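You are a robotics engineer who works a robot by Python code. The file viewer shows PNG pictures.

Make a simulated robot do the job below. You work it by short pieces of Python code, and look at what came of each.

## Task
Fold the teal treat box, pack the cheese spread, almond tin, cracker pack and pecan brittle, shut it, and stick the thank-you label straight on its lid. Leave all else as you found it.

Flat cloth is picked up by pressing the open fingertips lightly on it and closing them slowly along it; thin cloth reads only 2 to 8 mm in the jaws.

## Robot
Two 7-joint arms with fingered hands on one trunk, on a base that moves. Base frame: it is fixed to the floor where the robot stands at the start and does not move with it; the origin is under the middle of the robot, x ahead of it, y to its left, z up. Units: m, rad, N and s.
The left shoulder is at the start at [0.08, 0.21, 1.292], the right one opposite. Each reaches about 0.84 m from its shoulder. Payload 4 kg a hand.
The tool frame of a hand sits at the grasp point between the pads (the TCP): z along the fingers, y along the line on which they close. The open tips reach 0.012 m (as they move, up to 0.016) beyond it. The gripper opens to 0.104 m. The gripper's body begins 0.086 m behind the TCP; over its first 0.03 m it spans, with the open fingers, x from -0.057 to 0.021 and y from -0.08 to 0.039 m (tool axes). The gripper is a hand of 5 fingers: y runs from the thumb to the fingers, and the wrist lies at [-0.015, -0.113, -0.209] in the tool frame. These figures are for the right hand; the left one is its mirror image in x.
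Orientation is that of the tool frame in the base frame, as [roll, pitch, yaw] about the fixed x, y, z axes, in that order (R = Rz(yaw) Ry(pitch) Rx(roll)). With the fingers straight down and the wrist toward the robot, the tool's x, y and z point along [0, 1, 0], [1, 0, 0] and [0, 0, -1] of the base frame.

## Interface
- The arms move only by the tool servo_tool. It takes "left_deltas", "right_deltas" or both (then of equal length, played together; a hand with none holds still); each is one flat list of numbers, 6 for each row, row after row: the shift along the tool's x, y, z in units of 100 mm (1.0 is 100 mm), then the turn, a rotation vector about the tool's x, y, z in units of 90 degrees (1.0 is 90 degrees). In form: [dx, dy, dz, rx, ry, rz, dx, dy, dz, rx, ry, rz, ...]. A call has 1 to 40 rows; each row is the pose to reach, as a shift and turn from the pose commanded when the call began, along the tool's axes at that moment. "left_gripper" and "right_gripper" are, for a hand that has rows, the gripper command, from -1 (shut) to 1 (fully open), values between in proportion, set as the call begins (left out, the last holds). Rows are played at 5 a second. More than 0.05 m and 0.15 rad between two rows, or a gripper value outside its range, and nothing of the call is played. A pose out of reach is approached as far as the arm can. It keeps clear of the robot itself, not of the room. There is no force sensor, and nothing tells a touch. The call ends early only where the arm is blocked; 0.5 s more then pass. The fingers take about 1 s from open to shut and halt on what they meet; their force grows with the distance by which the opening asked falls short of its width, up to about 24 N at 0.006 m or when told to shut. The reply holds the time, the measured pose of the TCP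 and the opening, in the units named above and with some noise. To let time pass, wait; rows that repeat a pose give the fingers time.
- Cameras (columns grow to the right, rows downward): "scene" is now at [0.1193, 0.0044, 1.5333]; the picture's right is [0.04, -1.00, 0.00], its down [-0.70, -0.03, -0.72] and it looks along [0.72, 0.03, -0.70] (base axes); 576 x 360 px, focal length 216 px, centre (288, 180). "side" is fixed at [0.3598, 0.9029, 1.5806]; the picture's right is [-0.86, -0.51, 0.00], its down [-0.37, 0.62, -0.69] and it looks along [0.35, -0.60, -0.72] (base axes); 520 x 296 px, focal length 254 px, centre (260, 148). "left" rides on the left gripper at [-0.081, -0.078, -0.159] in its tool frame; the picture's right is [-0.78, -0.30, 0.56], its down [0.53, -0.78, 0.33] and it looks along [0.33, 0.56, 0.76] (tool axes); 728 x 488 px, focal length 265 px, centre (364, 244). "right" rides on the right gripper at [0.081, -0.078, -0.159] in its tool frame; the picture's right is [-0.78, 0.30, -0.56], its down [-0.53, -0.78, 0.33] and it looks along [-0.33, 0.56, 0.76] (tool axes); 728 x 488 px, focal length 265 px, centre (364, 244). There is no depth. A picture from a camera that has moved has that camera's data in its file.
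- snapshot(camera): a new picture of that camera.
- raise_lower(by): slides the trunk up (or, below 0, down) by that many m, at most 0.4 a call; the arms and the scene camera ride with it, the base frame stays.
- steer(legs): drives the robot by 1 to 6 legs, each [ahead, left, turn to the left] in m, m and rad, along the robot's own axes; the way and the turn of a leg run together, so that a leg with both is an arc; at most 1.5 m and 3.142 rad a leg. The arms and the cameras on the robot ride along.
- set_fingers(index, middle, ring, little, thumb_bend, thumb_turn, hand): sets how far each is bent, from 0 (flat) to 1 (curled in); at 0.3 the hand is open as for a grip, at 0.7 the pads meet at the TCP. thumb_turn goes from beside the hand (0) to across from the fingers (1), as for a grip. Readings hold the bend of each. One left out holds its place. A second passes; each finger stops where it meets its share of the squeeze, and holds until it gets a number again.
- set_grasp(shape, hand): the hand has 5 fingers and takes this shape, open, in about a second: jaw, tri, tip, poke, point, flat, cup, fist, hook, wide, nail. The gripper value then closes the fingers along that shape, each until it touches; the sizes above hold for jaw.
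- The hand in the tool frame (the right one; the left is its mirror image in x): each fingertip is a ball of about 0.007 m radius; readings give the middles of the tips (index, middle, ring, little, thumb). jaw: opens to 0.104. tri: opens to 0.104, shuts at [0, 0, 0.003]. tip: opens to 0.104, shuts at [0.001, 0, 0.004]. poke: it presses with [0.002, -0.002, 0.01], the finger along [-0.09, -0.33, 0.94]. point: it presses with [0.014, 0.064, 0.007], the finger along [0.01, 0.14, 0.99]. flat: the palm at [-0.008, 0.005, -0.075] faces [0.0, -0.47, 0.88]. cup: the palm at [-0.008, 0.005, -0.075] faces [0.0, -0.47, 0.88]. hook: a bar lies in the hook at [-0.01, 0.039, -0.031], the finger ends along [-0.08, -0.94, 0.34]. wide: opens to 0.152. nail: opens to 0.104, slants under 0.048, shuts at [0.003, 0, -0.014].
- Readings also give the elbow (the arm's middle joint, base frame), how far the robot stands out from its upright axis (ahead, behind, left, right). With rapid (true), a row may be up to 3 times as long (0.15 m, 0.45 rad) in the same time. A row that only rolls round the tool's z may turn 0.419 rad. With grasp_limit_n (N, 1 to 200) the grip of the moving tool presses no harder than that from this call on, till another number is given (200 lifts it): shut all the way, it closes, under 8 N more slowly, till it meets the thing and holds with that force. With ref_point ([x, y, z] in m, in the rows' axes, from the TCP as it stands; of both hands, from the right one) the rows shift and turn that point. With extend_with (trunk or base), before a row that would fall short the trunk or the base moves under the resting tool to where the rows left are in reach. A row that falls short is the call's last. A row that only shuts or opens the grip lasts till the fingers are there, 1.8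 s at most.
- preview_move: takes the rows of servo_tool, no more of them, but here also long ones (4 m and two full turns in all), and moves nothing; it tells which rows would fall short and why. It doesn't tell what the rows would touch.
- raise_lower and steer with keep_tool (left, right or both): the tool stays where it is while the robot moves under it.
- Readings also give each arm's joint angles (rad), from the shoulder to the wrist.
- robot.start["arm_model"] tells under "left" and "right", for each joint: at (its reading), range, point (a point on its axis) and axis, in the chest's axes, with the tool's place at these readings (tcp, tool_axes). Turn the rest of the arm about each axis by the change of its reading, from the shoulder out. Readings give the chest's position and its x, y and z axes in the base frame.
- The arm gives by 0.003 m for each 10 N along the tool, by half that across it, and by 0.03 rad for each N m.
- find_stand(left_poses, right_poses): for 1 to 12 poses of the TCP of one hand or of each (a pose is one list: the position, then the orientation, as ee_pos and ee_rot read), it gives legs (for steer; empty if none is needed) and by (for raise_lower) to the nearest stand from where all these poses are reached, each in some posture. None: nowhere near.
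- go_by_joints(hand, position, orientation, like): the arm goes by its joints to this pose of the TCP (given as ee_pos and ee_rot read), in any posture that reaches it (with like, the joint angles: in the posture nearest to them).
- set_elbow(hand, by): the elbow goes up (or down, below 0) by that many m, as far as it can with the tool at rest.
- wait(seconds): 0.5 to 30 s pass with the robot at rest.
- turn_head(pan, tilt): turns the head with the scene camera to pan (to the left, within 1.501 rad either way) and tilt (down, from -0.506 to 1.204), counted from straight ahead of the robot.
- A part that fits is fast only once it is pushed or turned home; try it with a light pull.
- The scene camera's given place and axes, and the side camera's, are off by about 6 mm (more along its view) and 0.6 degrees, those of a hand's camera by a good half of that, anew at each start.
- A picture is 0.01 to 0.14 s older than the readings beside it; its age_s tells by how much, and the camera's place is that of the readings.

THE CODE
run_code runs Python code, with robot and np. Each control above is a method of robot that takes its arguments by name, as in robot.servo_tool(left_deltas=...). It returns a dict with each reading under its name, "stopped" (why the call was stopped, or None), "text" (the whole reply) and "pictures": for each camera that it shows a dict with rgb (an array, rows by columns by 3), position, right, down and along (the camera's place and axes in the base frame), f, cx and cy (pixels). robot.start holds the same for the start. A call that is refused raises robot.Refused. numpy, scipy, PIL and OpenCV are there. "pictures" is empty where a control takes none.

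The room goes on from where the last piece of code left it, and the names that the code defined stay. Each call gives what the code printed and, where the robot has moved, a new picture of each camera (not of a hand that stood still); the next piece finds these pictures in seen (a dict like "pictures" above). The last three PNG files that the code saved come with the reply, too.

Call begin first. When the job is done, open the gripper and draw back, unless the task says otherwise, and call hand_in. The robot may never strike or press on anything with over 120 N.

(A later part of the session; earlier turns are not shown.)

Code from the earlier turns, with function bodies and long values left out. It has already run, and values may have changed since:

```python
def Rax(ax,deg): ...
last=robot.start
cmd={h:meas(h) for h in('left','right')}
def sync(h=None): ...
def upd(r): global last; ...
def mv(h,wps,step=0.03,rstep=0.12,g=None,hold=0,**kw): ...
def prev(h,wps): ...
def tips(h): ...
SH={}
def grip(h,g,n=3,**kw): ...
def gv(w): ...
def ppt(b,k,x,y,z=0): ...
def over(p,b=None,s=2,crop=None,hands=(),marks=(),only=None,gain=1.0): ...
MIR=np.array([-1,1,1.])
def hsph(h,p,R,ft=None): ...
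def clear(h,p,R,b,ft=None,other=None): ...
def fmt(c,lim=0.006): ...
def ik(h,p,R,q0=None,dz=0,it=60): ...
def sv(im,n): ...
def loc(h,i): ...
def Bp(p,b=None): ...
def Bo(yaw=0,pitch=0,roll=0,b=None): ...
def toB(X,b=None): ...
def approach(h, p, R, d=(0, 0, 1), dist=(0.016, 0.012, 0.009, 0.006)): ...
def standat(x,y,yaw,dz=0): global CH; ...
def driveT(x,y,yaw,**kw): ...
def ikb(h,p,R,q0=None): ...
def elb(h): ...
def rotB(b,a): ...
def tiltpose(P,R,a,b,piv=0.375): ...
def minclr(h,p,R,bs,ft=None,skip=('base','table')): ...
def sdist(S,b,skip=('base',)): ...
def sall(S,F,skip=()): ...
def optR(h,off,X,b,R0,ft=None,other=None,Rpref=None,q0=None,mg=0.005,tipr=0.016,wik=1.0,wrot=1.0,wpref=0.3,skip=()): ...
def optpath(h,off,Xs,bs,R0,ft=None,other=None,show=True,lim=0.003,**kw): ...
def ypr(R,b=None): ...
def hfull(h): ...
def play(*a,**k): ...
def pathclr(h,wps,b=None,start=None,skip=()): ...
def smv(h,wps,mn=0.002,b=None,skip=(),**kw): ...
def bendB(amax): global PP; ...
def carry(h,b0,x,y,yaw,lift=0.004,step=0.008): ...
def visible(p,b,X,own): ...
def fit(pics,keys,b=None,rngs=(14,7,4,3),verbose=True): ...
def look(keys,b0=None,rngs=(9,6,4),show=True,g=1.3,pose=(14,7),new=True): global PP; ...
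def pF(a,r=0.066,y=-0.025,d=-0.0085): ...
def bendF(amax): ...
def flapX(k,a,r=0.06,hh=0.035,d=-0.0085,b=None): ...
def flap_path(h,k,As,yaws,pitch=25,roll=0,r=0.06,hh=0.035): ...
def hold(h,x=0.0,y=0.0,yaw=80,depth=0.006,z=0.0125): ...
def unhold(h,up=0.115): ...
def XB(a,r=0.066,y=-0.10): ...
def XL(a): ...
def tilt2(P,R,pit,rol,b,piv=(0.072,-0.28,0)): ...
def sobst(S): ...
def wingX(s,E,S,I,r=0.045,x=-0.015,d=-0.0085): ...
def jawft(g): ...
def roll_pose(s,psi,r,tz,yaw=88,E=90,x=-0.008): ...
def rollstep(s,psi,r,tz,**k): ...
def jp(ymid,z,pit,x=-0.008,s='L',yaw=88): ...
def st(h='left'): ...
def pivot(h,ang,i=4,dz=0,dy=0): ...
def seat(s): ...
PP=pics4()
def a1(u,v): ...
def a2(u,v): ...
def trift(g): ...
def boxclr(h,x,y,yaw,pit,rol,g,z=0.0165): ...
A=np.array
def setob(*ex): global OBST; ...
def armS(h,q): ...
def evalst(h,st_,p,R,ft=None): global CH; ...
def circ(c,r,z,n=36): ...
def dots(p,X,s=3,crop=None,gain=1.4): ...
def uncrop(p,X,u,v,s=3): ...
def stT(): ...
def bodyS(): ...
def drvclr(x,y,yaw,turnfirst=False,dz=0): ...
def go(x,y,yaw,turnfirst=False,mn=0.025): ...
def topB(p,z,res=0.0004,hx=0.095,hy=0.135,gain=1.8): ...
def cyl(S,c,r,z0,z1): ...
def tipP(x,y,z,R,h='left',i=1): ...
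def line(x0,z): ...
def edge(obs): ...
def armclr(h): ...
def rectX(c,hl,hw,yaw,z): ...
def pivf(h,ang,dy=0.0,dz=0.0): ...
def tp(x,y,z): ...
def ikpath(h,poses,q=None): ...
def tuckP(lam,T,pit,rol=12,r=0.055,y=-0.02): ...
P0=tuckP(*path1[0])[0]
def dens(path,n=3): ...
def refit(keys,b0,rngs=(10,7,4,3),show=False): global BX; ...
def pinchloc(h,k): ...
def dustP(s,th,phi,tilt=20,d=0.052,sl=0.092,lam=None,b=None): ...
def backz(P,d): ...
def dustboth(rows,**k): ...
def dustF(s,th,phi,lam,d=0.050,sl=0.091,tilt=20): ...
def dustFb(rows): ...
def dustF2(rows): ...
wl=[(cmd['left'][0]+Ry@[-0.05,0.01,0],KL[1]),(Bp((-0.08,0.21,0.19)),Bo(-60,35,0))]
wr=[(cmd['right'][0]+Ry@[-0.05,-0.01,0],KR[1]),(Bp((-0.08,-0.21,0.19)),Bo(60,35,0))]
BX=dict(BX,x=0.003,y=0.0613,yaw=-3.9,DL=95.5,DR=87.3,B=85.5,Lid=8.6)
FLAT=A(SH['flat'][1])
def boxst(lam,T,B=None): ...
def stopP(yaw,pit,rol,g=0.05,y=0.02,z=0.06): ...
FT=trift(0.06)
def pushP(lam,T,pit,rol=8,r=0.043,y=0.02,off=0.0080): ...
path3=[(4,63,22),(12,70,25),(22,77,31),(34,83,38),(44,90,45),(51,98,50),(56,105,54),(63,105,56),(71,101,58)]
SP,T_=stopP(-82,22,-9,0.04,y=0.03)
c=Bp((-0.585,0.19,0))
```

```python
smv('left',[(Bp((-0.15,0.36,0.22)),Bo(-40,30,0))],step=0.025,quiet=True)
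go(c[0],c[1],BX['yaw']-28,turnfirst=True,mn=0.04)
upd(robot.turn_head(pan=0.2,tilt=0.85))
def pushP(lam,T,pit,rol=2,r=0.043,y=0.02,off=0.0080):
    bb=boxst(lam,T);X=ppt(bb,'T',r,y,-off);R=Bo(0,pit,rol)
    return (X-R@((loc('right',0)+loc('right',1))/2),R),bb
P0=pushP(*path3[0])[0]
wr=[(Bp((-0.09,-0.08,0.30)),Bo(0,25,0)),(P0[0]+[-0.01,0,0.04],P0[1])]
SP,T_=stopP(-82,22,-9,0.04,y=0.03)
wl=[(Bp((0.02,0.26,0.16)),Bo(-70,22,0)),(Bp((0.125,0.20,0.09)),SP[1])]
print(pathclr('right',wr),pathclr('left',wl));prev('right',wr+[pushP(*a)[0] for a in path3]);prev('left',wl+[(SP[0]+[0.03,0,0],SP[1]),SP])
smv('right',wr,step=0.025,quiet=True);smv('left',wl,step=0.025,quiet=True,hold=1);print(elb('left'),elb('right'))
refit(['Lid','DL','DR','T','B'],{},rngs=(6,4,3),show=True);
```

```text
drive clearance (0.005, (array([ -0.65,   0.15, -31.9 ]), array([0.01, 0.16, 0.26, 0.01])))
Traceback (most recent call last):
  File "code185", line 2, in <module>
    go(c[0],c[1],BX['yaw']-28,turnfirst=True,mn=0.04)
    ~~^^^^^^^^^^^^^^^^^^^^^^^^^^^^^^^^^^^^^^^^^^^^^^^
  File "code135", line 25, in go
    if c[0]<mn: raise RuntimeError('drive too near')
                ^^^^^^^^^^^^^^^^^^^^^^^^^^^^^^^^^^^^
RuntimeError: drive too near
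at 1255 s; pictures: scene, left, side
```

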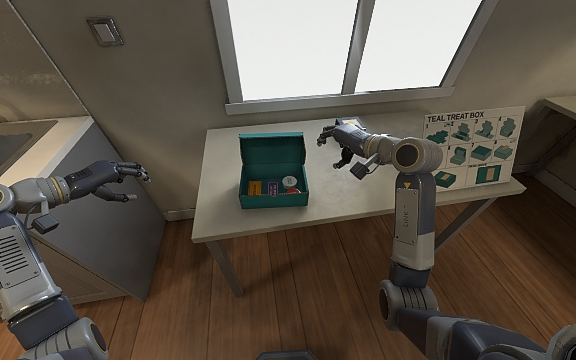

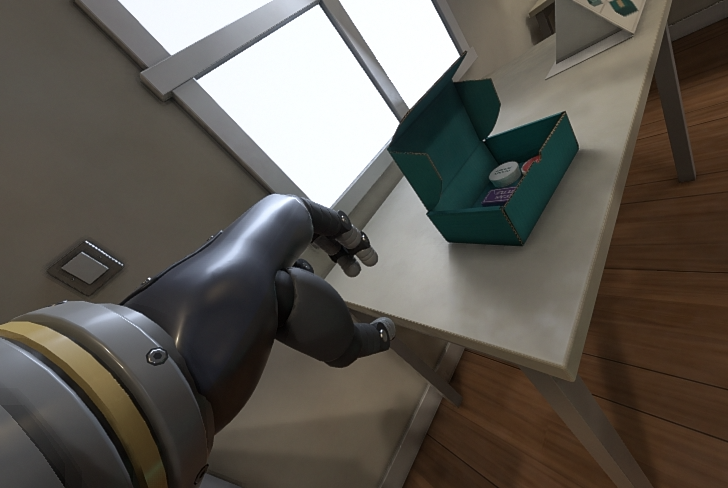

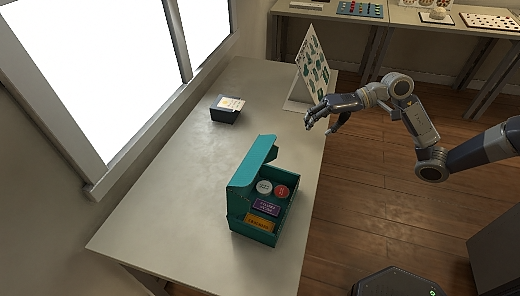

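```python
c=Bp((-0.585,0.19,0));print(last['stands out'])
go(-0.70,0.27,BX['yaw']-28,mn=0.04)
go(c[0],c[1],BX['yaw']-28,mn=0.04)
upd(robot.turn_head(pan=0.2,tilt=0.85))
def pushP(lam,T,pit,rol=2,r=0.043,y=0.02,off=0.0080):
    bb=boxst(lam,T);X=ppt(bb,'T',r,y,-off);R=Bo(0,pit,rol)
    return (X-R@((loc('right',0)+loc('right',1))/2),R),bb
P0=pushP(*path3[0])[0]
wr=[(Bp((-0.09,-0.08,0.30)),Bo(0,25,0)),(P0[0]+[-0.01,0,0.04],P0[1])]
SP,T_=stopP(-82,22,-9,0.04,y=0.03)
wl=[(Bp((0.04,0.26,0.16)),Bo(-70,22,0)),(Bp((0.125,0.20,0.09)),SP[1])]
print(pathclr('right',wr),pathclr('left',wl));prev('right',wr+[pushP(*a)[0] for a in path3]);prev('left',wl+[(SP[0]+[0.03,0,0],SP[1]),SP])
smv('right',wr,step=0.025,quiet=True);smv('left',wl,step=0.025,quiet=True,hold=1);print(elb('left'),elb('right'))
refit(['Lid','DL','DR','T','B'],{},rngs=(6,4,3),show=True);
```

```text
[0.643, 0.27, 0.575, 0.314]
drive clearance (0.079, (array([-0.69,  0.15, -4.95]), array([-0.08, -0.04,  0.28,  0.01])))
None [-0.1538  0.5612 -0.352 ]
drive clearance (0.122, (array([ -0.66,   0.27, -31.54]), array([0.01, 0.29, 0.25, 0.01])))
None [-0.0297  0.6169 -0.359 ]
(np.float64(0.042944103742700815), (34, 35, 'thumb3', 'box'), np.float64(0.21615912889203676)) (np.float64(0.06370926809062949), (23, 25, 'index3', 'box'), np.float64(0.44498949548041733))
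right hand would fall short: row 1, 2, 3, 4, 5, 6, 7, 8, 9 (row 1: joint 5, 7 at its end (1 is at the shoulder); short by 0.024 m and 0.017 rad; another posture of the arm reaches the last pose; with extend_with the robot looks for a place from which the rows are in reach)
right fingertips at the last pose, as now bent (base frame): [[0.499, 0.521, 0.887], [0.502, 0.503, 0.887], [0.432, 0.476, 0.88], [0.427, 0.464, 0.883], [0.46, 0.507, 0.824]]
left hand would fall short: row 3 (row 3: joint 4 at its end (1 is at the shoulder); short by 0.054 m and 0.0 rad; another posture of the arm reaches the last pose; with extend_with the robot looks for a place from which the rows are in reach)
left fingertips at the last pose, as now bent (base frame): [[0.665, 0.518, 0.859], [0.682, 0.521, 0.857], [0.692, 0.579, 0.897], [0.704, 0.585, 0.9], [0.66, 0.569, 0.838]]
NOTE ['right hand out of reach, approached as far as the arm can: row 6 (row 6: joint 5, 7 at its end (1 is at the shoulder); short by 0.023 m and 0.017 rad)', "right joints allow a turn about the tool's z of: [0.0, -5.411]"]
right pos [-0.0978 -0.0349  0.2942] err mm [ -91.9 -116.5   12.2] rot err deg [-1.9 -3.6 -0.2] gap 0.0599
Traceback (most recent call last):
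  File "code62", line 13, in smv
    return mv(h,wps,**kw)
  File "code3", line 61, in mv
    return play(L=ps,lg=g,**kw) if h=='left' else play(Rr=ps,rg=g,**kw)
                                                  ~~~~^^^^^^^^^^^^^^^^^
  File "code61", line 7, in play
    with contextlib.redirect_stdout(buf): return _p2(*a,**k)
                                                 ~~~^^^^^^^^
  File "code57", line 18, in play
    raise RuntimeError('fell short')
RuntimeError: fell short
at 1262 s; pictures: scene, right, left, side
```

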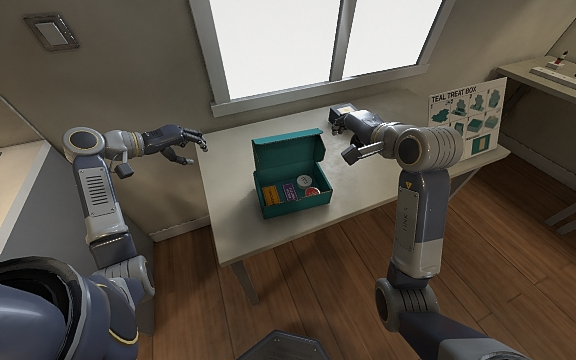

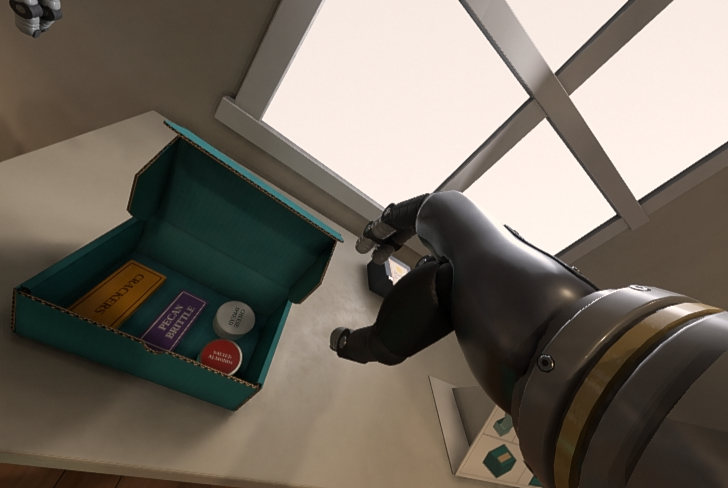

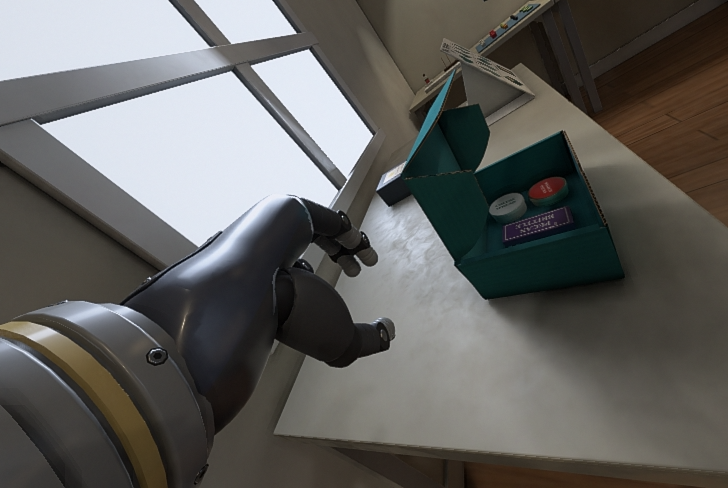

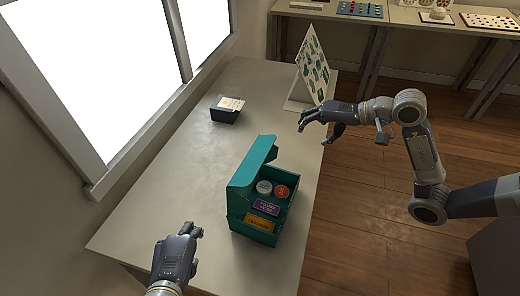

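```python
sync();print(last['right_joint angles'],last['left_joint angles'])
x0,y0,t0=stT()
go(x0-0.22,y0+0.02,t0,mn=0.04)
p,R=cmd['right']
q,e,m=ik('right',p,R,[0.6,0.5,-0.5,1.8,0.6,-1.4,0.0]);print(q.round(2),e,m)
r=upd(robot.go_by_joints(hand='right',position=last['right_ee_pos'],orientation=last['right_ee_rot'],like=[float(v) for v in q]));print(r['stopped'],r['text'][:300]);sync()
print(last['right_joint angles'],elb('right'))
```

```text
[-0.15, 0.702, -0.08, 1.834, -2.861, 1.445, 3.023] [0.977, 0.717, -0.29, 1.401, 1.323, -1.573, -1.011]
drive clearance (0.074, (array([ -0.57,   0.29, -31.94]), array([-0.1 , -0.03,  0.29,  0.04])))
None [-0.2439  0.5985 -0.358 ]
[ 0.37  0.88 -0.77  1.82  0.52 -1.28  0.26] 1.9819841438179484e-06 0.7265187810526863
None time_s: 1269.9
left_ee_pos: [0.3816, 0.7602, 1.0194]
left_ee_rot: [2.619, -0.002, 0.532]
left_finger_gap: 0.0397
left_shape: tri
left_bend: [0.54, 0.55, 0.95, 0.96, 0.55, 1.0]
left_fingertips: [[-0.0084, 0.0265, 0.0038], [0.0087, 0.0266, 0.0042], [0.0249, -0.0067, -0.0563], [0.0374, -0.0086, -0.0613
[0.571, 1.1, -1.103, 1.834, 0.642, -1.131, 0.518] [-0.7345 -0.152   0.2764]
at 1270 s; pictures: scene, right, left, side
```

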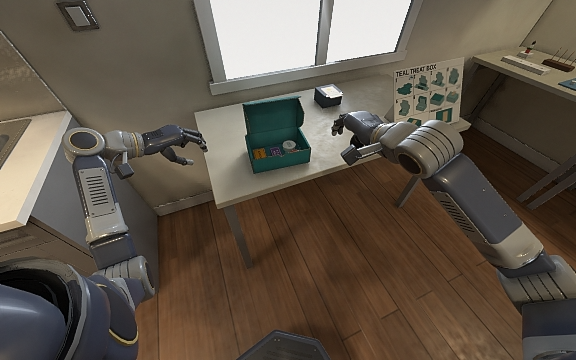

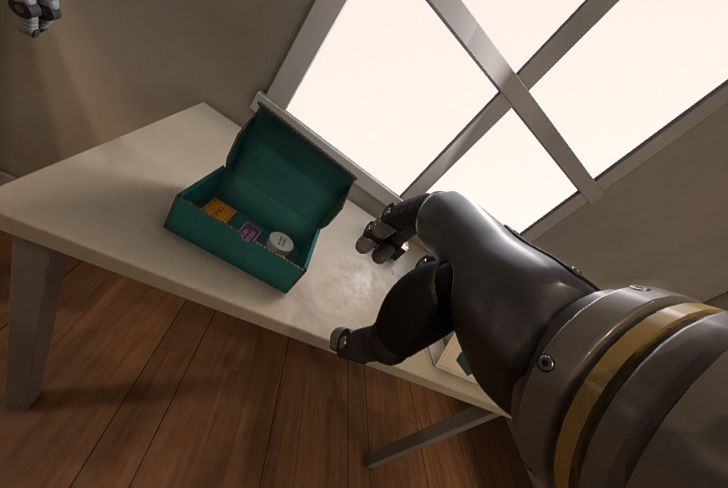

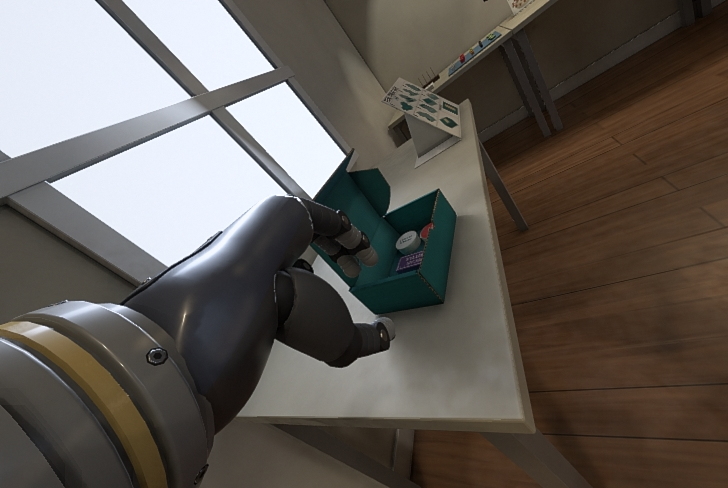

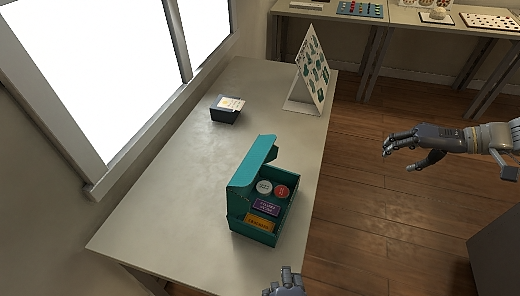

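```python
c=Bp((-0.555,0.19,0));go(c[0],c[1],BX['yaw']-28,mn=0.035)
P0=pushP(*path3[0])[0]
wr=[(P0[0]+[-0.04,-0.02,0.05],P0[1]),(P0[0]+[-0.01,0,0.035],P0[1])]
wl=[(Bp((0.06,0.26,0.16)),Bo(-70,22,0)),(Bp((0.11,0.19,0.09)),SP[1])]
print(pathclr('right',wr),pathclr('left',wl));prev('right',wr+[pushP(*a)[0] for a in path3]);prev('left',wl+[(SP[0]+[0.014,0,0],SP[1]),SP])
```

```text
drive clearance (0.053, (array([ -0.54,   0.29, -31.88]), array([-0.07, -0.04,  0.29,  0.04])))
None [-0.0057  0.6169 -0.35  ]
(np.float64(0.04225896214286766), (18, 19, 'thumb3', 'box'), np.float64(0.2204249020281904)) (np.float64(0.046506222828722715), (21, 22, 'index3', 'box'), np.float64(0.3312536061093344))
every row is in reach
right fingertips at the last pose, as now bent (base frame): [[0.498, 0.521, 0.886], [0.501, 0.503, 0.886], [0.431, 0.476, 0.88], [0.426, 0.464, 0.882], [0.459, 0.507, 0.823]]
every row is in reach
left fingertips at the last pose, as now bent (base frame): [[0.664, 0.517, 0.861], [0.681, 0.521, 0.859], [0.691, 0.579, 0.899], [0.703, 0.584, 0.902], [0.659, 0.569, 0.84]]
at 1272 s; pictures: scene, right, left, side
```

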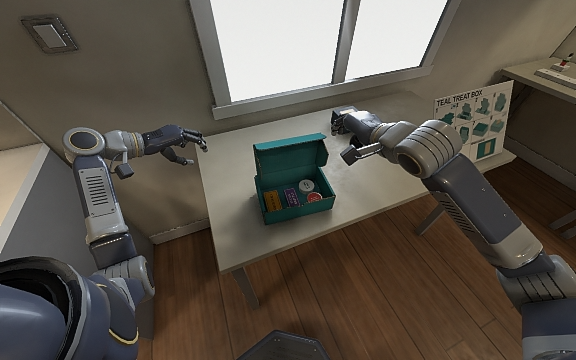

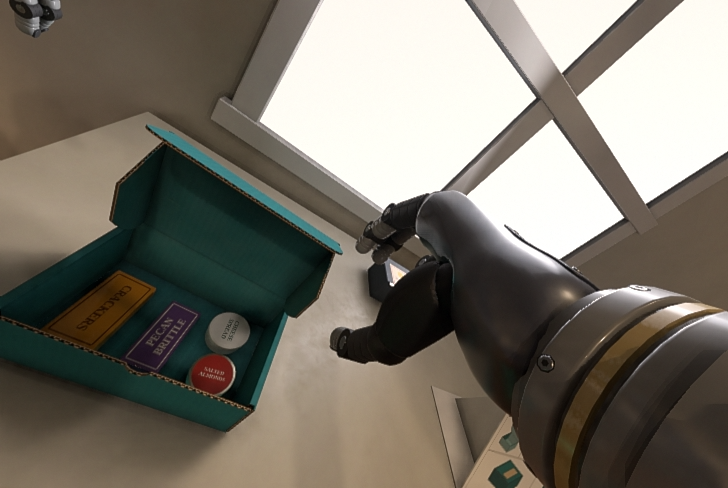

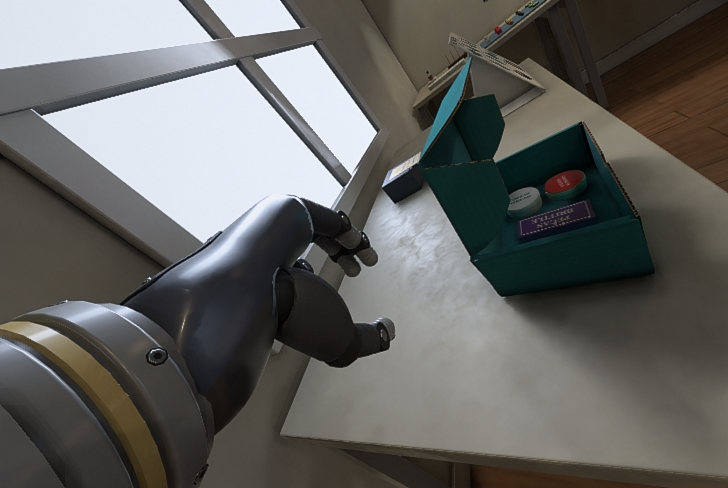

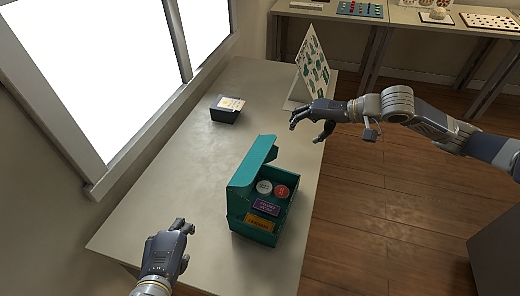

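```python
refit(['Lid','DL','DR','T','B','F'],{},rngs=(6,4,3));sv(topB(PP[1],0.019),'c.png')
P0=pushP(*path3[0])[0]
smv('right',[(P0[0]+[-0.04,-0.02,0.05],P0[1]),(P0[0]+[-0.005,0,0.03],P0[1])],step=0.025,quiet=True)
approach('right',*P0,dist=(0.022,0.016,0.01))
mv('right',[P0]+[pushP(*a)[0] for a in dens(path3[:3],3)],step=0.005,rstep=0.05,quiet=True,hold=1);st('right')
b=look(['Lid','DL','DR','T','B'],boxst(22,77),rngs=(12,8,5,3),pose=None)
```

```text
fit x=1.4(0.3) y=62.8(0.4) yaw=-3.7(0.2) Lid=12.5(0.9) DL=95.5(0.8) DR=86.2(1.0) T=62.0(0.8) B=82.7(0.6) F=90.9(0.4) n [560, 502, 600, 557] med 0.39
right bias mm [ 0.3 -0.1 -0.9] sd [0.6 0.6 0.3]
gap 0.0601 err [-1.1  0.3  2.2] idx [-0.0238  0.0285  0.2214] mid [-0.0241  0.0117  0.2208] thumb [-0.0889  0.0207  0.1837]
fit x=1.8(0.2) y=64.2(0.3) yaw=-4.0(0.2) Lid=29.0(0.7) DL=94.9(0.6) DR=85.2(5.1) T=72.2(0.8) B=85.9(0.5) n [505, 414, 320, 420] med 0.37
at 1281 s; pictures: scene, right, side, c.png, b.png
```

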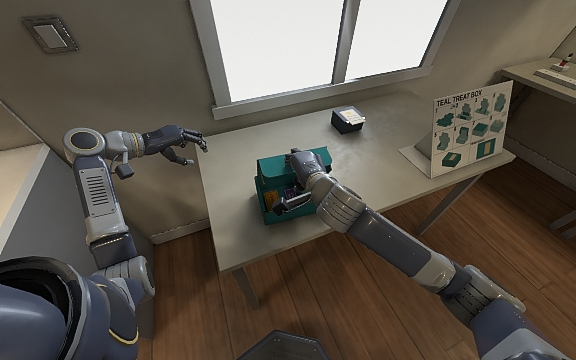

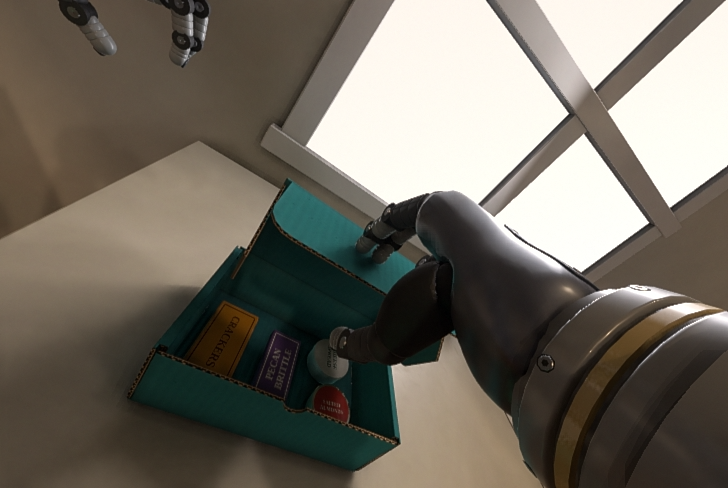

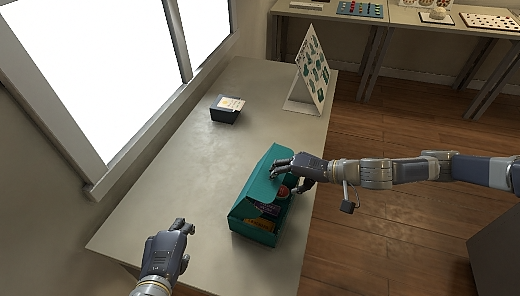

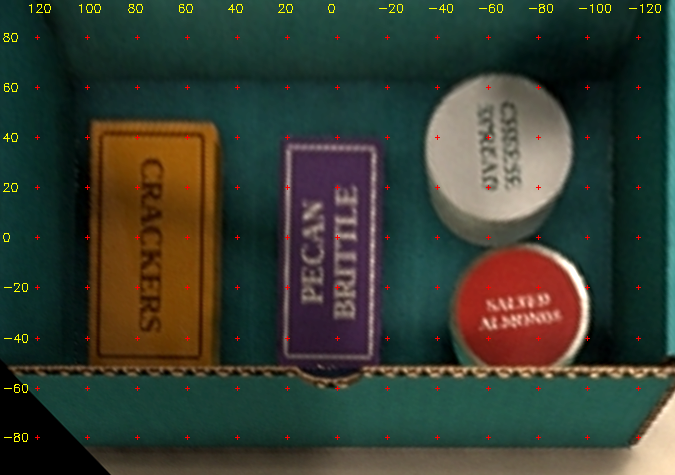

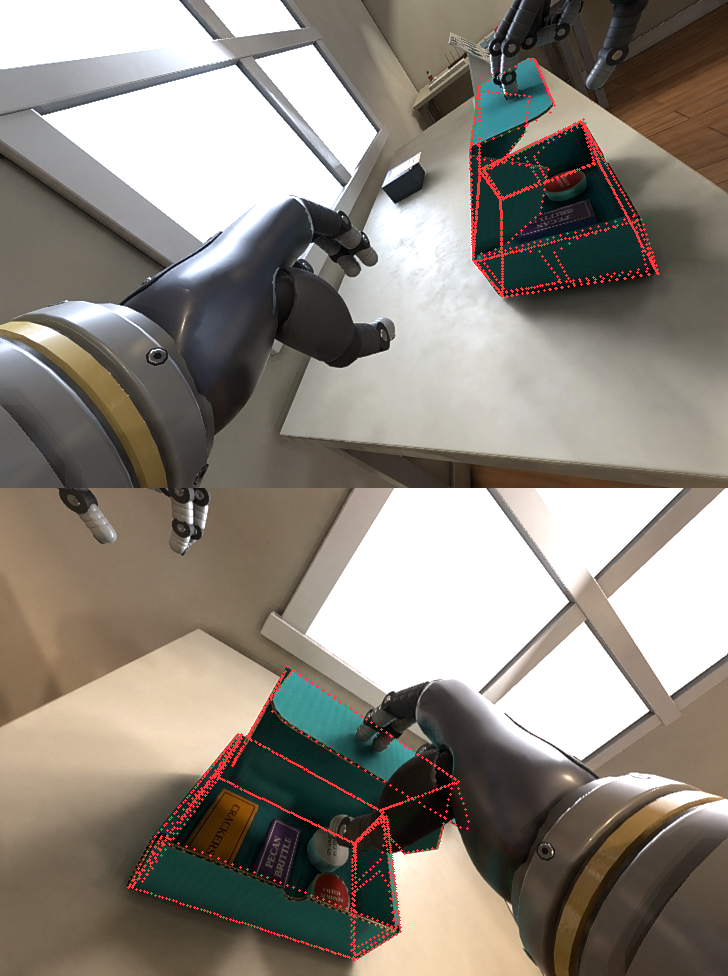

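```python
BX=dict(b,x=0.0016,y=0.0636,yaw=-3.9,F=89)
SP,T_=stopP(-82,22,-9,0.04,y=0.03);Rx=Rax([0,0,1],BX['yaw'])@[1,0,0]
wl=[(Bp((0.06,0.26,0.16)),Bo(-70,22,0)),(Bp((0.115,0.19,0.09)),SP[1]),(SP[0]+0.02*Rx,SP[1])]
smv('left',wl,step=0.02,quiet=True)
approach('left',SP[0]+0.007*Rx,SP[1],d=Rx,dist=(0.011,0.007,0.004))
print(fmt(clear('left',SP[0]+0.0065*Rx,SP[1],BX),0.006))
mv('left',[(SP[0]+0.0065*Rx,SP[1])],step=0.003,quiet=True,hold=1);st('left')
def boxst(lam,T,B=None):
    B=B if B is not None else 86.5
    return dict(BX,B=B,Lid=lam+90-B,T=T)
mv('right',[pushP(*a)[0] for a in dens([(24,75,31),(34,82,38)],4)],step=0.004,rstep=0.05,quiet=True,hold=1);st('right');st('left')
b=look(['Lid','DL','DR','T','B'],boxst(35,80),rngs=(10,7,5,3),pose=None)
sv(np.hstack([over(PP[2],None,5,crop=(240,130,350,240),gain=1.8),over(PP[3],None,5,crop=(210,140,320,250),gain=1.8)]),'c.png')
```

```text
left bias mm [0.2 1.4 1. ] sd [0.6 0.7 1. ]
B/thumb2:2 Lid/thumb2:2 B/thumb1:2 Lid/thumb1:2 B/thumb3:3 B/index3:3 B/index2:4 Lid/index3:4 Lid/index2:4
gap 0.0397 err [ 0.1 -1.2  0.3] idx [0.092  0.0034 0.06  ] mid [0.1088 0.0045 0.0572] thumb [0.093  0.0543 0.0384]
gap 0.06 err [-0.9  0.3  2.4] idx [-0.0454  0.0287  0.194 ] mid [-0.0452  0.012   0.1932] thumb [-0.1056  0.0204  0.1489]
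gap 0.0397 err [ 0.  -1.3  0.2] idx [0.092  0.0033 0.0599] mid [0.1088 0.0044 0.0571] thumb [0.093  0.0542 0.0383]
fit x=2.0(0.2) y=62.9(0.2) yaw=-3.7(0.2) Lid=37.8(0.5) DL=95.0(0.6) DR=85.9(13.1) T=81.3(1.5) B=87.6(0.3) n [219, 351, 220, 302] med 0.39
at 1291 s; pictures: scene, right, left, side, b.png, c.png
```

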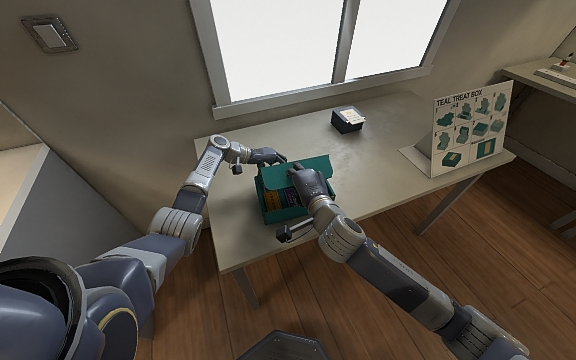

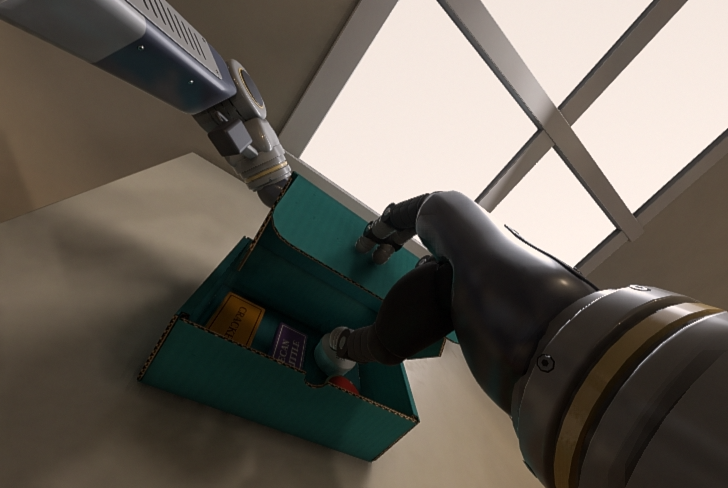

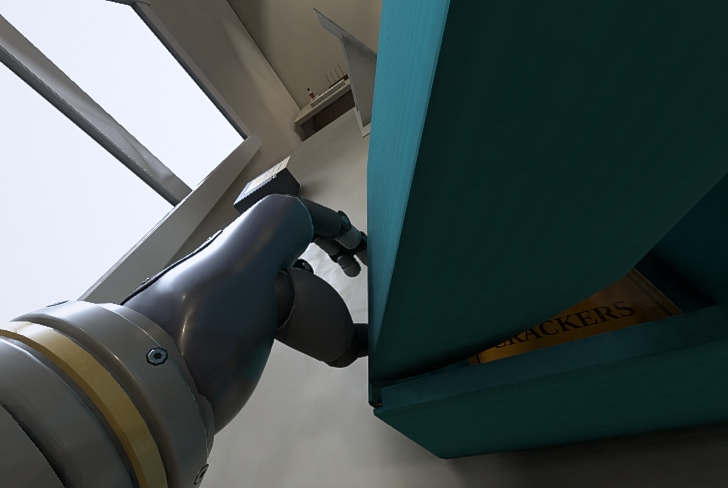

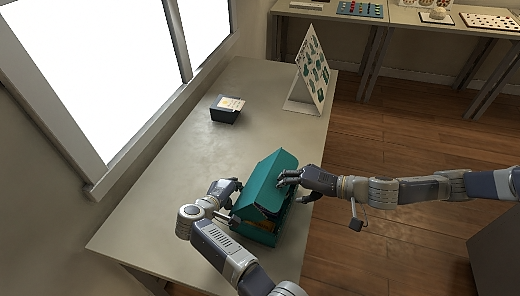

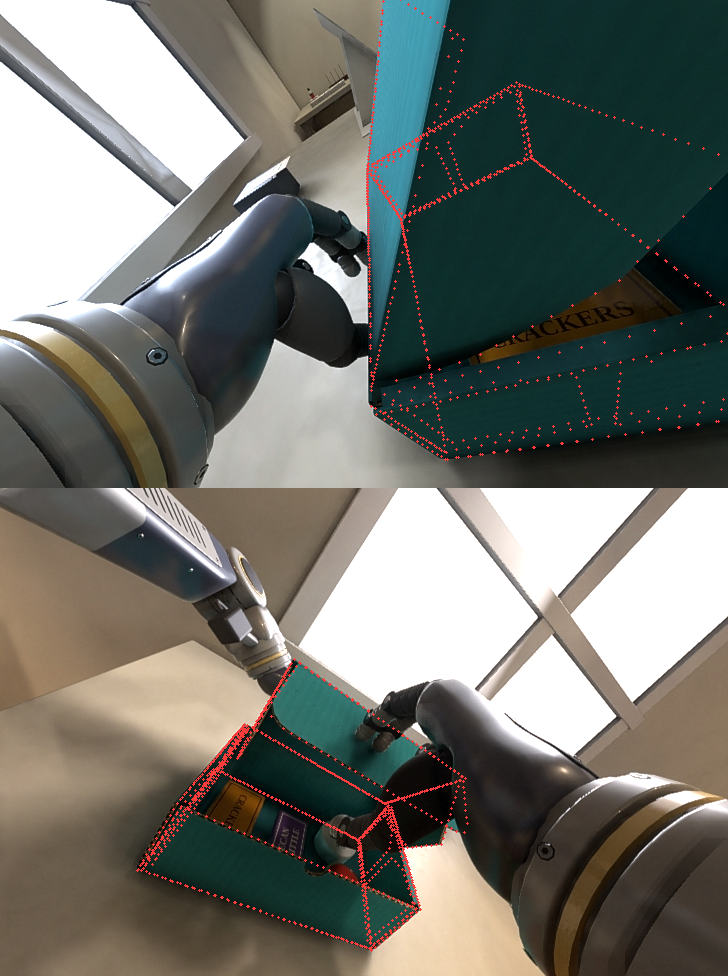

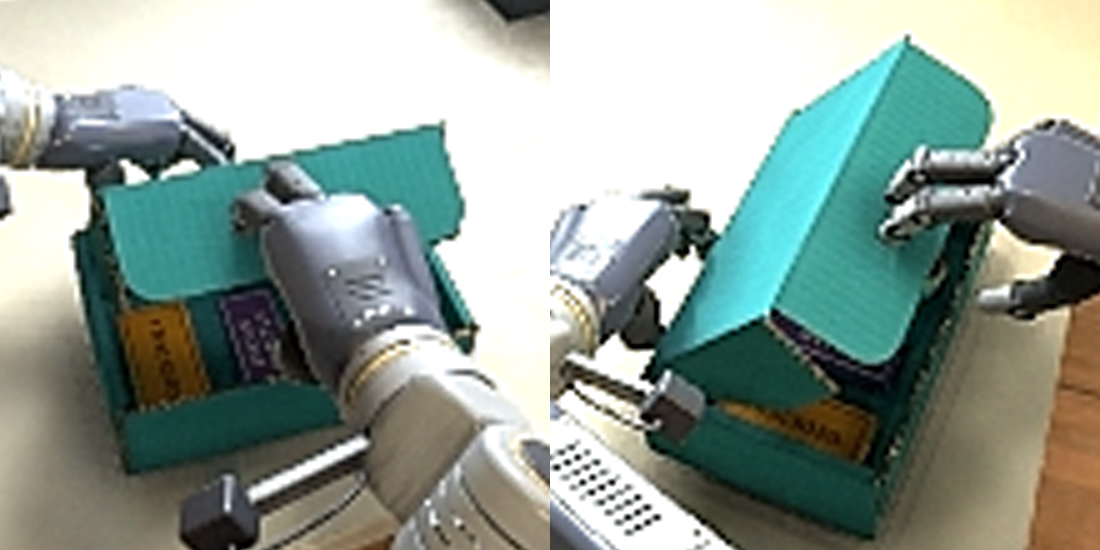

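```python
BX=dict(b,x=0.0018,y=0.063,yaw=-3.8)
mv('left',[(SP[0]+0.0025*Rx,SP[1])],step=0.002,quiet=True,hold=1);st('left')
def boxst(lam,T,B=None):
    B=B if B is not None else 88.0
    return dict(BX,B=B,Lid=lam+90-B,T=T)
prevA=(34,82,38)
for a in [(40,86,42),(45,90,45),(49,94,48)]:
    mv('right',[pushP(*x)[0] for x in dens([prevA,a],3)],step=0.004,rstep=0.05,quiet=True,hold=1);prevA=a;st('right')
    b=look(['Lid','T','B'],boxst(a[0],a[1]),rngs=(10,7,5,3),pose=None,show=False);lam=b['Lid']+b['B']-90;print('  lam %.1f T %.1f'%(lam,b['T']))
    if lam<a[0]-3.5: break
st('left')
sv(np.hstack([over(PP[2],b,5,crop=(240,130,350,240),gain=1.8,only=['T','Lid']),over(PP[3],b,5,crop=(210,140,320,250),gain=1.8,only=['T','Lid'])]),'c.png')
sv(over(PP[1],b,2,crop=(100,150,520,488),gain=2,only=['T','F','DR']),'b.png')
```

```text
gap 0.0399 err [-1.1 -1.3  1.1] idx [0.0875 0.0031 0.0606] mid [0.1035 0.0047 0.058 ] thumb [0.0876 0.0545 0.0392]
gap 0.0601 err [0.4 1.1 2.6] idx [-0.0553  0.0297  0.177 ] mid [-0.0558  0.013   0.1767] thumb [-0.1119  0.0214  0.1276]
fit x=0.7(0.3) y=62.5(0.3) yaw=-3.8(0.2) Lid=44.8(0.6) T=87.4(2.5) B=86.9(0.3) n [198, 348, 305, 304] med 0.38
  lam 41.7 T 87.4
gap 0.0604 err [0.  1.1 2.3] idx [-0.0624  0.0294  0.1627] mid [-0.0629  0.0127  0.1622] thumb [-0.1163  0.0215  0.1102]
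fit x=2.5(0.3) y=62.2(0.2) yaw=-3.8(0.1) Lid=48.2(0.4) T=89.2(1.7) B=88.2(0.3) n [218, 331, 389, 302] med 0.27
  lam 46.4 T 89.2
gap 0.0608 err [-0.1 -0.2  3.1] idx [-0.0657  0.0282  0.1509] mid [-0.0651  0.0115  0.1523] thumb [-0.117   0.02    0.0959]
fit x=0.7(0.3) y=61.7(0.3) yaw=-3.6(0.2) Lid=53.2(0.4) T=93.6(2.4) B=86.9(0.3) n [193, 326, 371, 310] med 0.35
  lam 50.2 T 93.6
gap 0.04 err [-0.8 -0.7  0.6] idx [0.0859 0.0043 0.0607] mid [0.1037 0.0053 0.0575] thumb [0.088  0.0552 0.0387]
at 1298 s; pictures: scene, right, left, side, c.png, b.png
```

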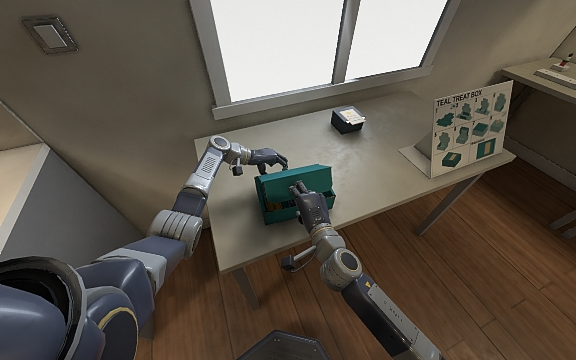

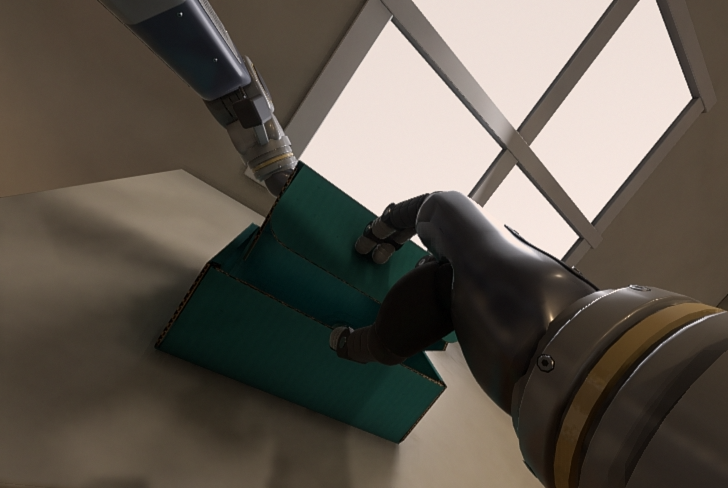

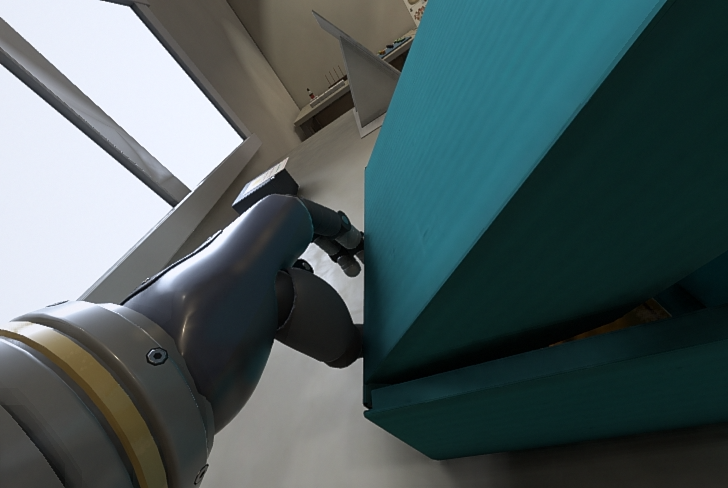

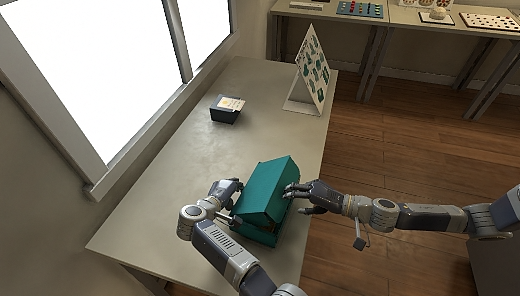

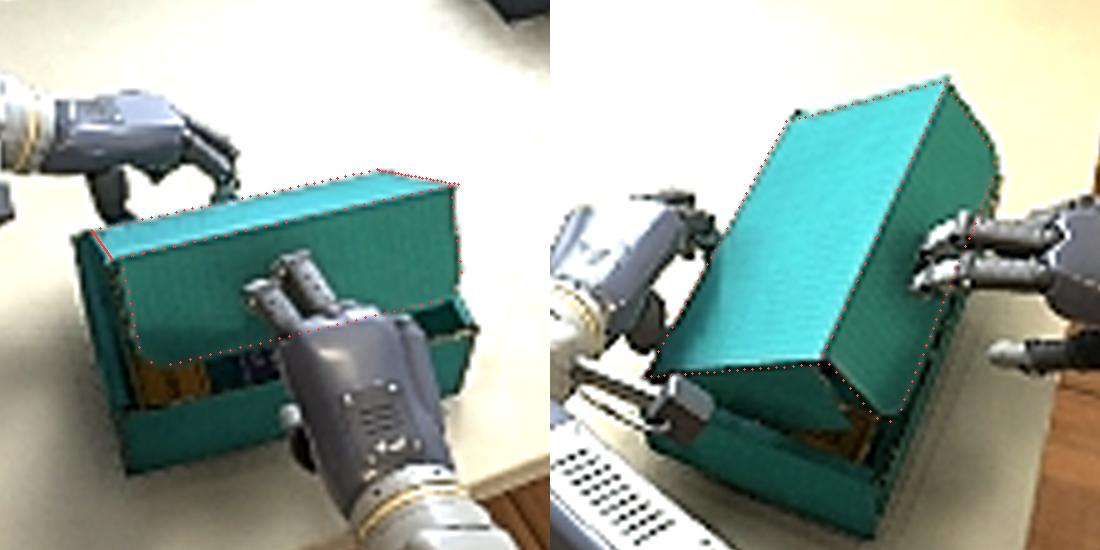

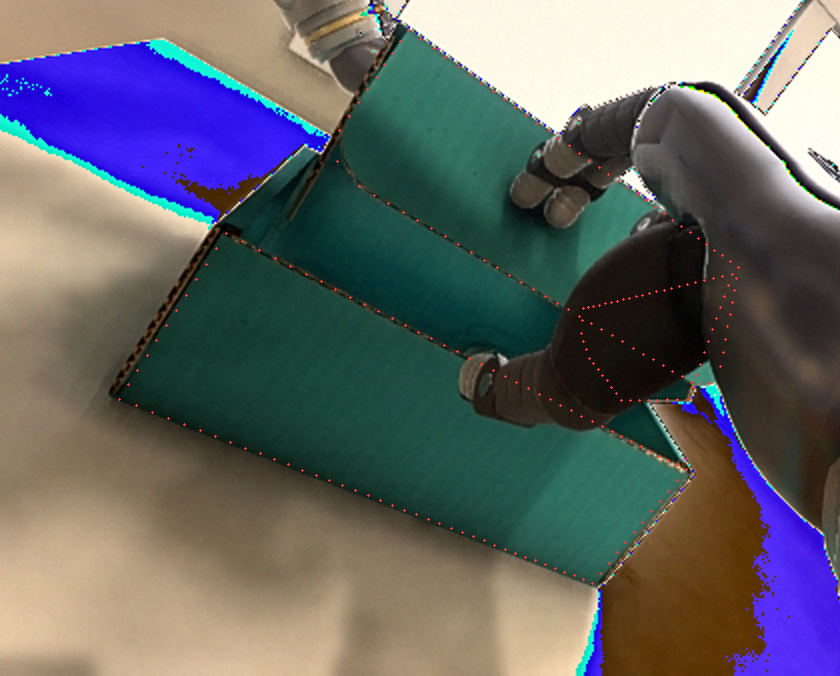

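```python
BX=dict(b,x=0.0015,y=0.0621,yaw=-3.7,B=87.6,F=89)
def boxst(lam,T,B=87.6): return dict(BX,B=B,Lid=lam+90-B,T=T)
def tipx(b): return toB(ppt(b,'T',0.071,0,-0.001)).round(4),toB(ppt(b,'F',0.0777,0,0.001)).round(4)
for a in [(53,100,52),(57,104.5,55)]:
    mv('right',[pushP(*x)[0] for x in dens([prevA,a],3)],step=0.003,rstep=0.05,quiet=True,hold=1);prevA=a;st('right')
    b=look(['Lid','T','B','F'],boxst(a[0],a[1]),rngs=(8,5,3),pose=None,show=False);lam=b['Lid']+b['B']-90;print('  lam %.1f T %.1f'%(lam,b['T']),tipx(b))
st('left')
sv(np.hstack([over(PP[2],b,5,crop=(240,130,350,240),gain=1.8,only=['T','Lid']),over(PP[3],b,5,crop=(210,140,320,250),gain=1.8,only=['T','Lid'])]),'c.png')
sv(over(PP[1],b,2,crop=(100,150,520,488),gain=2.0,only=['T','F','DR']),'b.png')
```

```text
gap 0.0606 err [-0.8  0.5  2.5] idx [-0.0674  0.0288  0.1363] mid [-0.0675  0.012   0.1352] thumb [-0.1145  0.0207  0.0777]
fit x=1.8(0.4) y=62.5(0.2) yaw=-3.7(0.2) Lid=57.2(0.5) T=94.0(6.8) B=87.4(0.4) F=87.8(1.3) n [220, 294, 403, 315] med 0.34
  lam 54.5 T 94.0 (array([-0.0792,  0.0004,  0.1058]), array([-0.0781,  0.0004,  0.0787]))
gap 0.0604 err [-1.8  0.5  1.5] idx [-0.0678  0.0302  0.1246] mid [-0.0686  0.0129  0.1247] thumb [-0.1125  0.0207  0.0633]
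fit x=2.5(0.4) y=62.3(0.2) yaw=-3.8(0.2) Lid=60.0(0.4) T=99.0(7.4) B=88.0(0.4) F=92.0(3.2) n [221, 277, 424, 316] med 0.29
  lam 58.0 T 99.0 (array([-0.0751,  0.0003,  0.0933]), array([-0.0717,  0.0003,  0.0786]))
gap 0.0403 err [-0.9 -1.1  0.6] idx [0.0861 0.0047 0.0607] mid [0.1039 0.0057 0.0575] thumb [0.0882 0.0555 0.0387]
at 1302 s; pictures: scene, right, side, c.png, b.png
```

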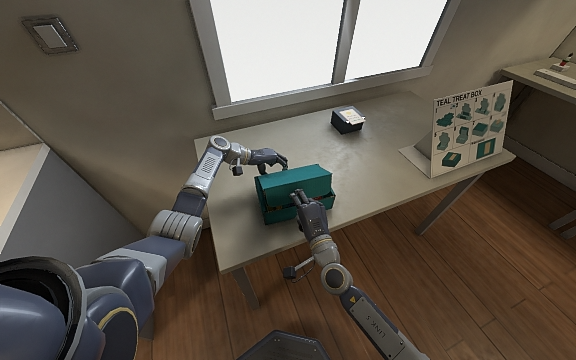

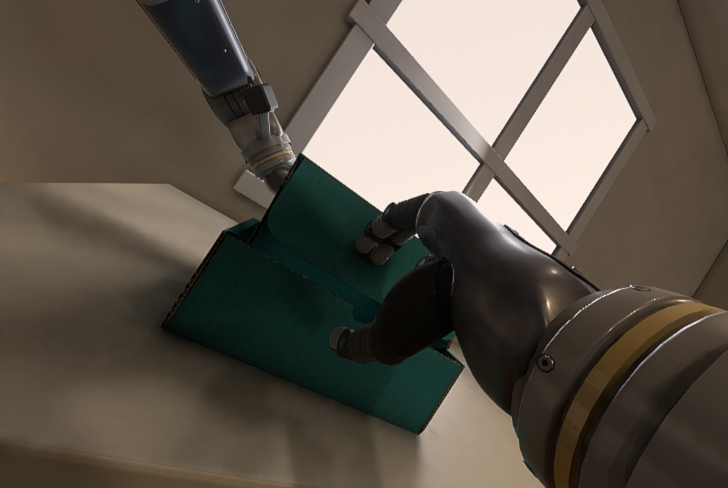

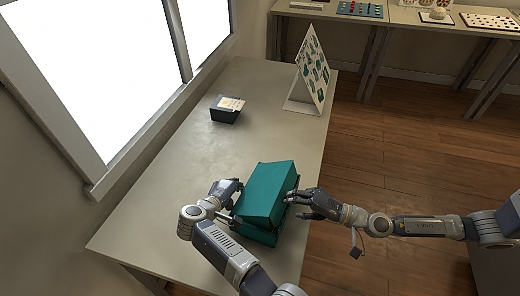

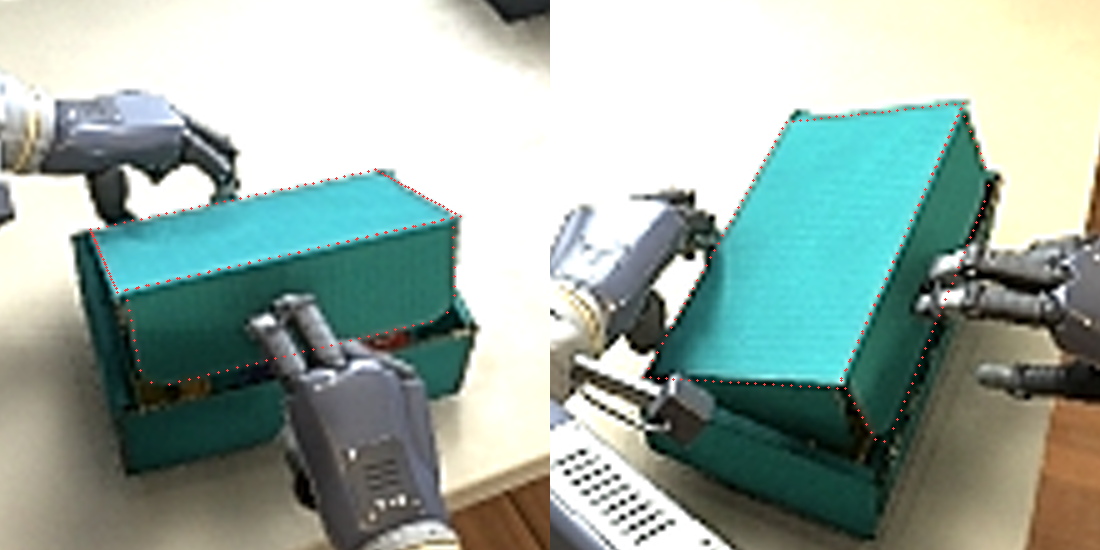

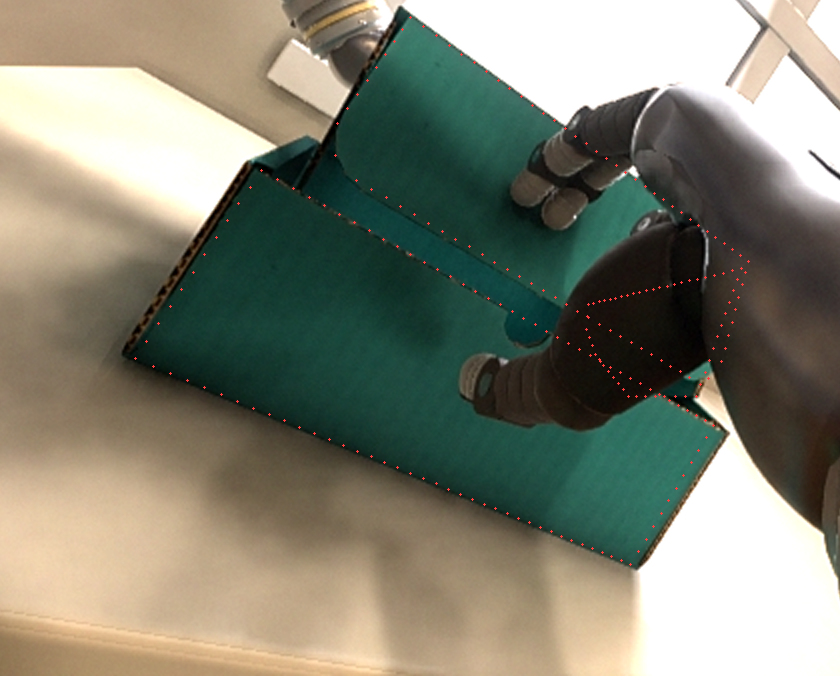

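```python
BX=dict(BX,x=0.002,y=0.0623)
def Tfrom(lam,B=88.0):
    X=toB(tips('right')[:2].mean(0));bb=boxst(lam,90,B);o=toB(ppt(bb,'T',0,0,0));v=X-o;r=np.hypot(v[0],v[2])
    al=np.degrees(np.arctan2(-v[0],v[2]))%360+np.degrees(np.arcsin(0.0075/r));bb=boxst(lam,al-lam,B);return round(al-lam,1),round(r,4),tipx(bb)[0]
print(Tfrom(58))
for a in [(57.5,107.5,55),(62,107.5,56),(66,106,57)]:
    mv('right',[pushP(*x)[0] for x in dens([prevA,a],4)],step=0.003,rstep=0.05,quiet=True,hold=1);prevA=a;st('right')
    b=look(['Lid'],boxst(a[0]+1,a[1]-3,88),rngs=(8,5,3),pose=None,show=False);lam=b['Lid']+b['B']-90;print('  lam %.1f'%lam,Tfrom(lam))
sv(np.hstack([over(PP[2],None,5,crop=(240,130,350,240),gain=1.8),over(PP[3],None,5,crop=(210,140,320,250),gain=1.8)]),'c.png')
sv(over(PP[1],None,2,crop=(100,150,520,488),gain=2.0),'b.png')
```

```text
(np.float64(100.7), np.float64(0.0398), array([-0.0742, -0.    ,  0.0926]))
gap 0.0597 err [-1.2 -0.9  2. ] idx [-0.0675  0.0272  0.1215] mid [-0.0666  0.0103  0.122 ] thumb [-0.111   0.0182  0.061 ]
fit x=2.6(0.3) y=62.2(0.2) yaw=-3.7(0.2) Lid=61.5(0.2) n [228, 276, 422, 328] med 0.39
  lam 59.5 (np.float64(104.2), np.float64(0.0376), array([-0.0704,  0.    ,  0.0872]))
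gap 0.0594 err [-0.4 -0.8  1.6] idx [-0.0687  0.0277  0.109 ] mid [-0.0678  0.0107  0.1103] thumb [-0.1111  0.0186  0.0486]
fit x=3.0(0.3) y=61.8(0.2) yaw=-3.6(0.2) Lid=62.7(0.2) n [246, 270, 439, 331] med 0.46
  lam 60.7 (np.float64(106.7), np.float64(0.0459), array([-0.0675, -0.    ,  0.0832]))
gap 0.0601 err [-0.5 -1.2  1.1] idx [-0.0711  0.0259  0.0995] mid [-0.0705  0.0103  0.1001] thumb [-0.1129  0.018   0.0378]
fit x=2.6(0.3) y=62.2(0.2) yaw=-3.7(0.2) Lid=64.1(0.1) n [263, 253, 444, 318] med 0.41
  lam 62.1 (np.float64(106.1), np.float64(0.0524), array([-0.0683, -0.    ,  0.0797]))
at 1307 s; pictures: scene, right, side, c.png, b.png
```

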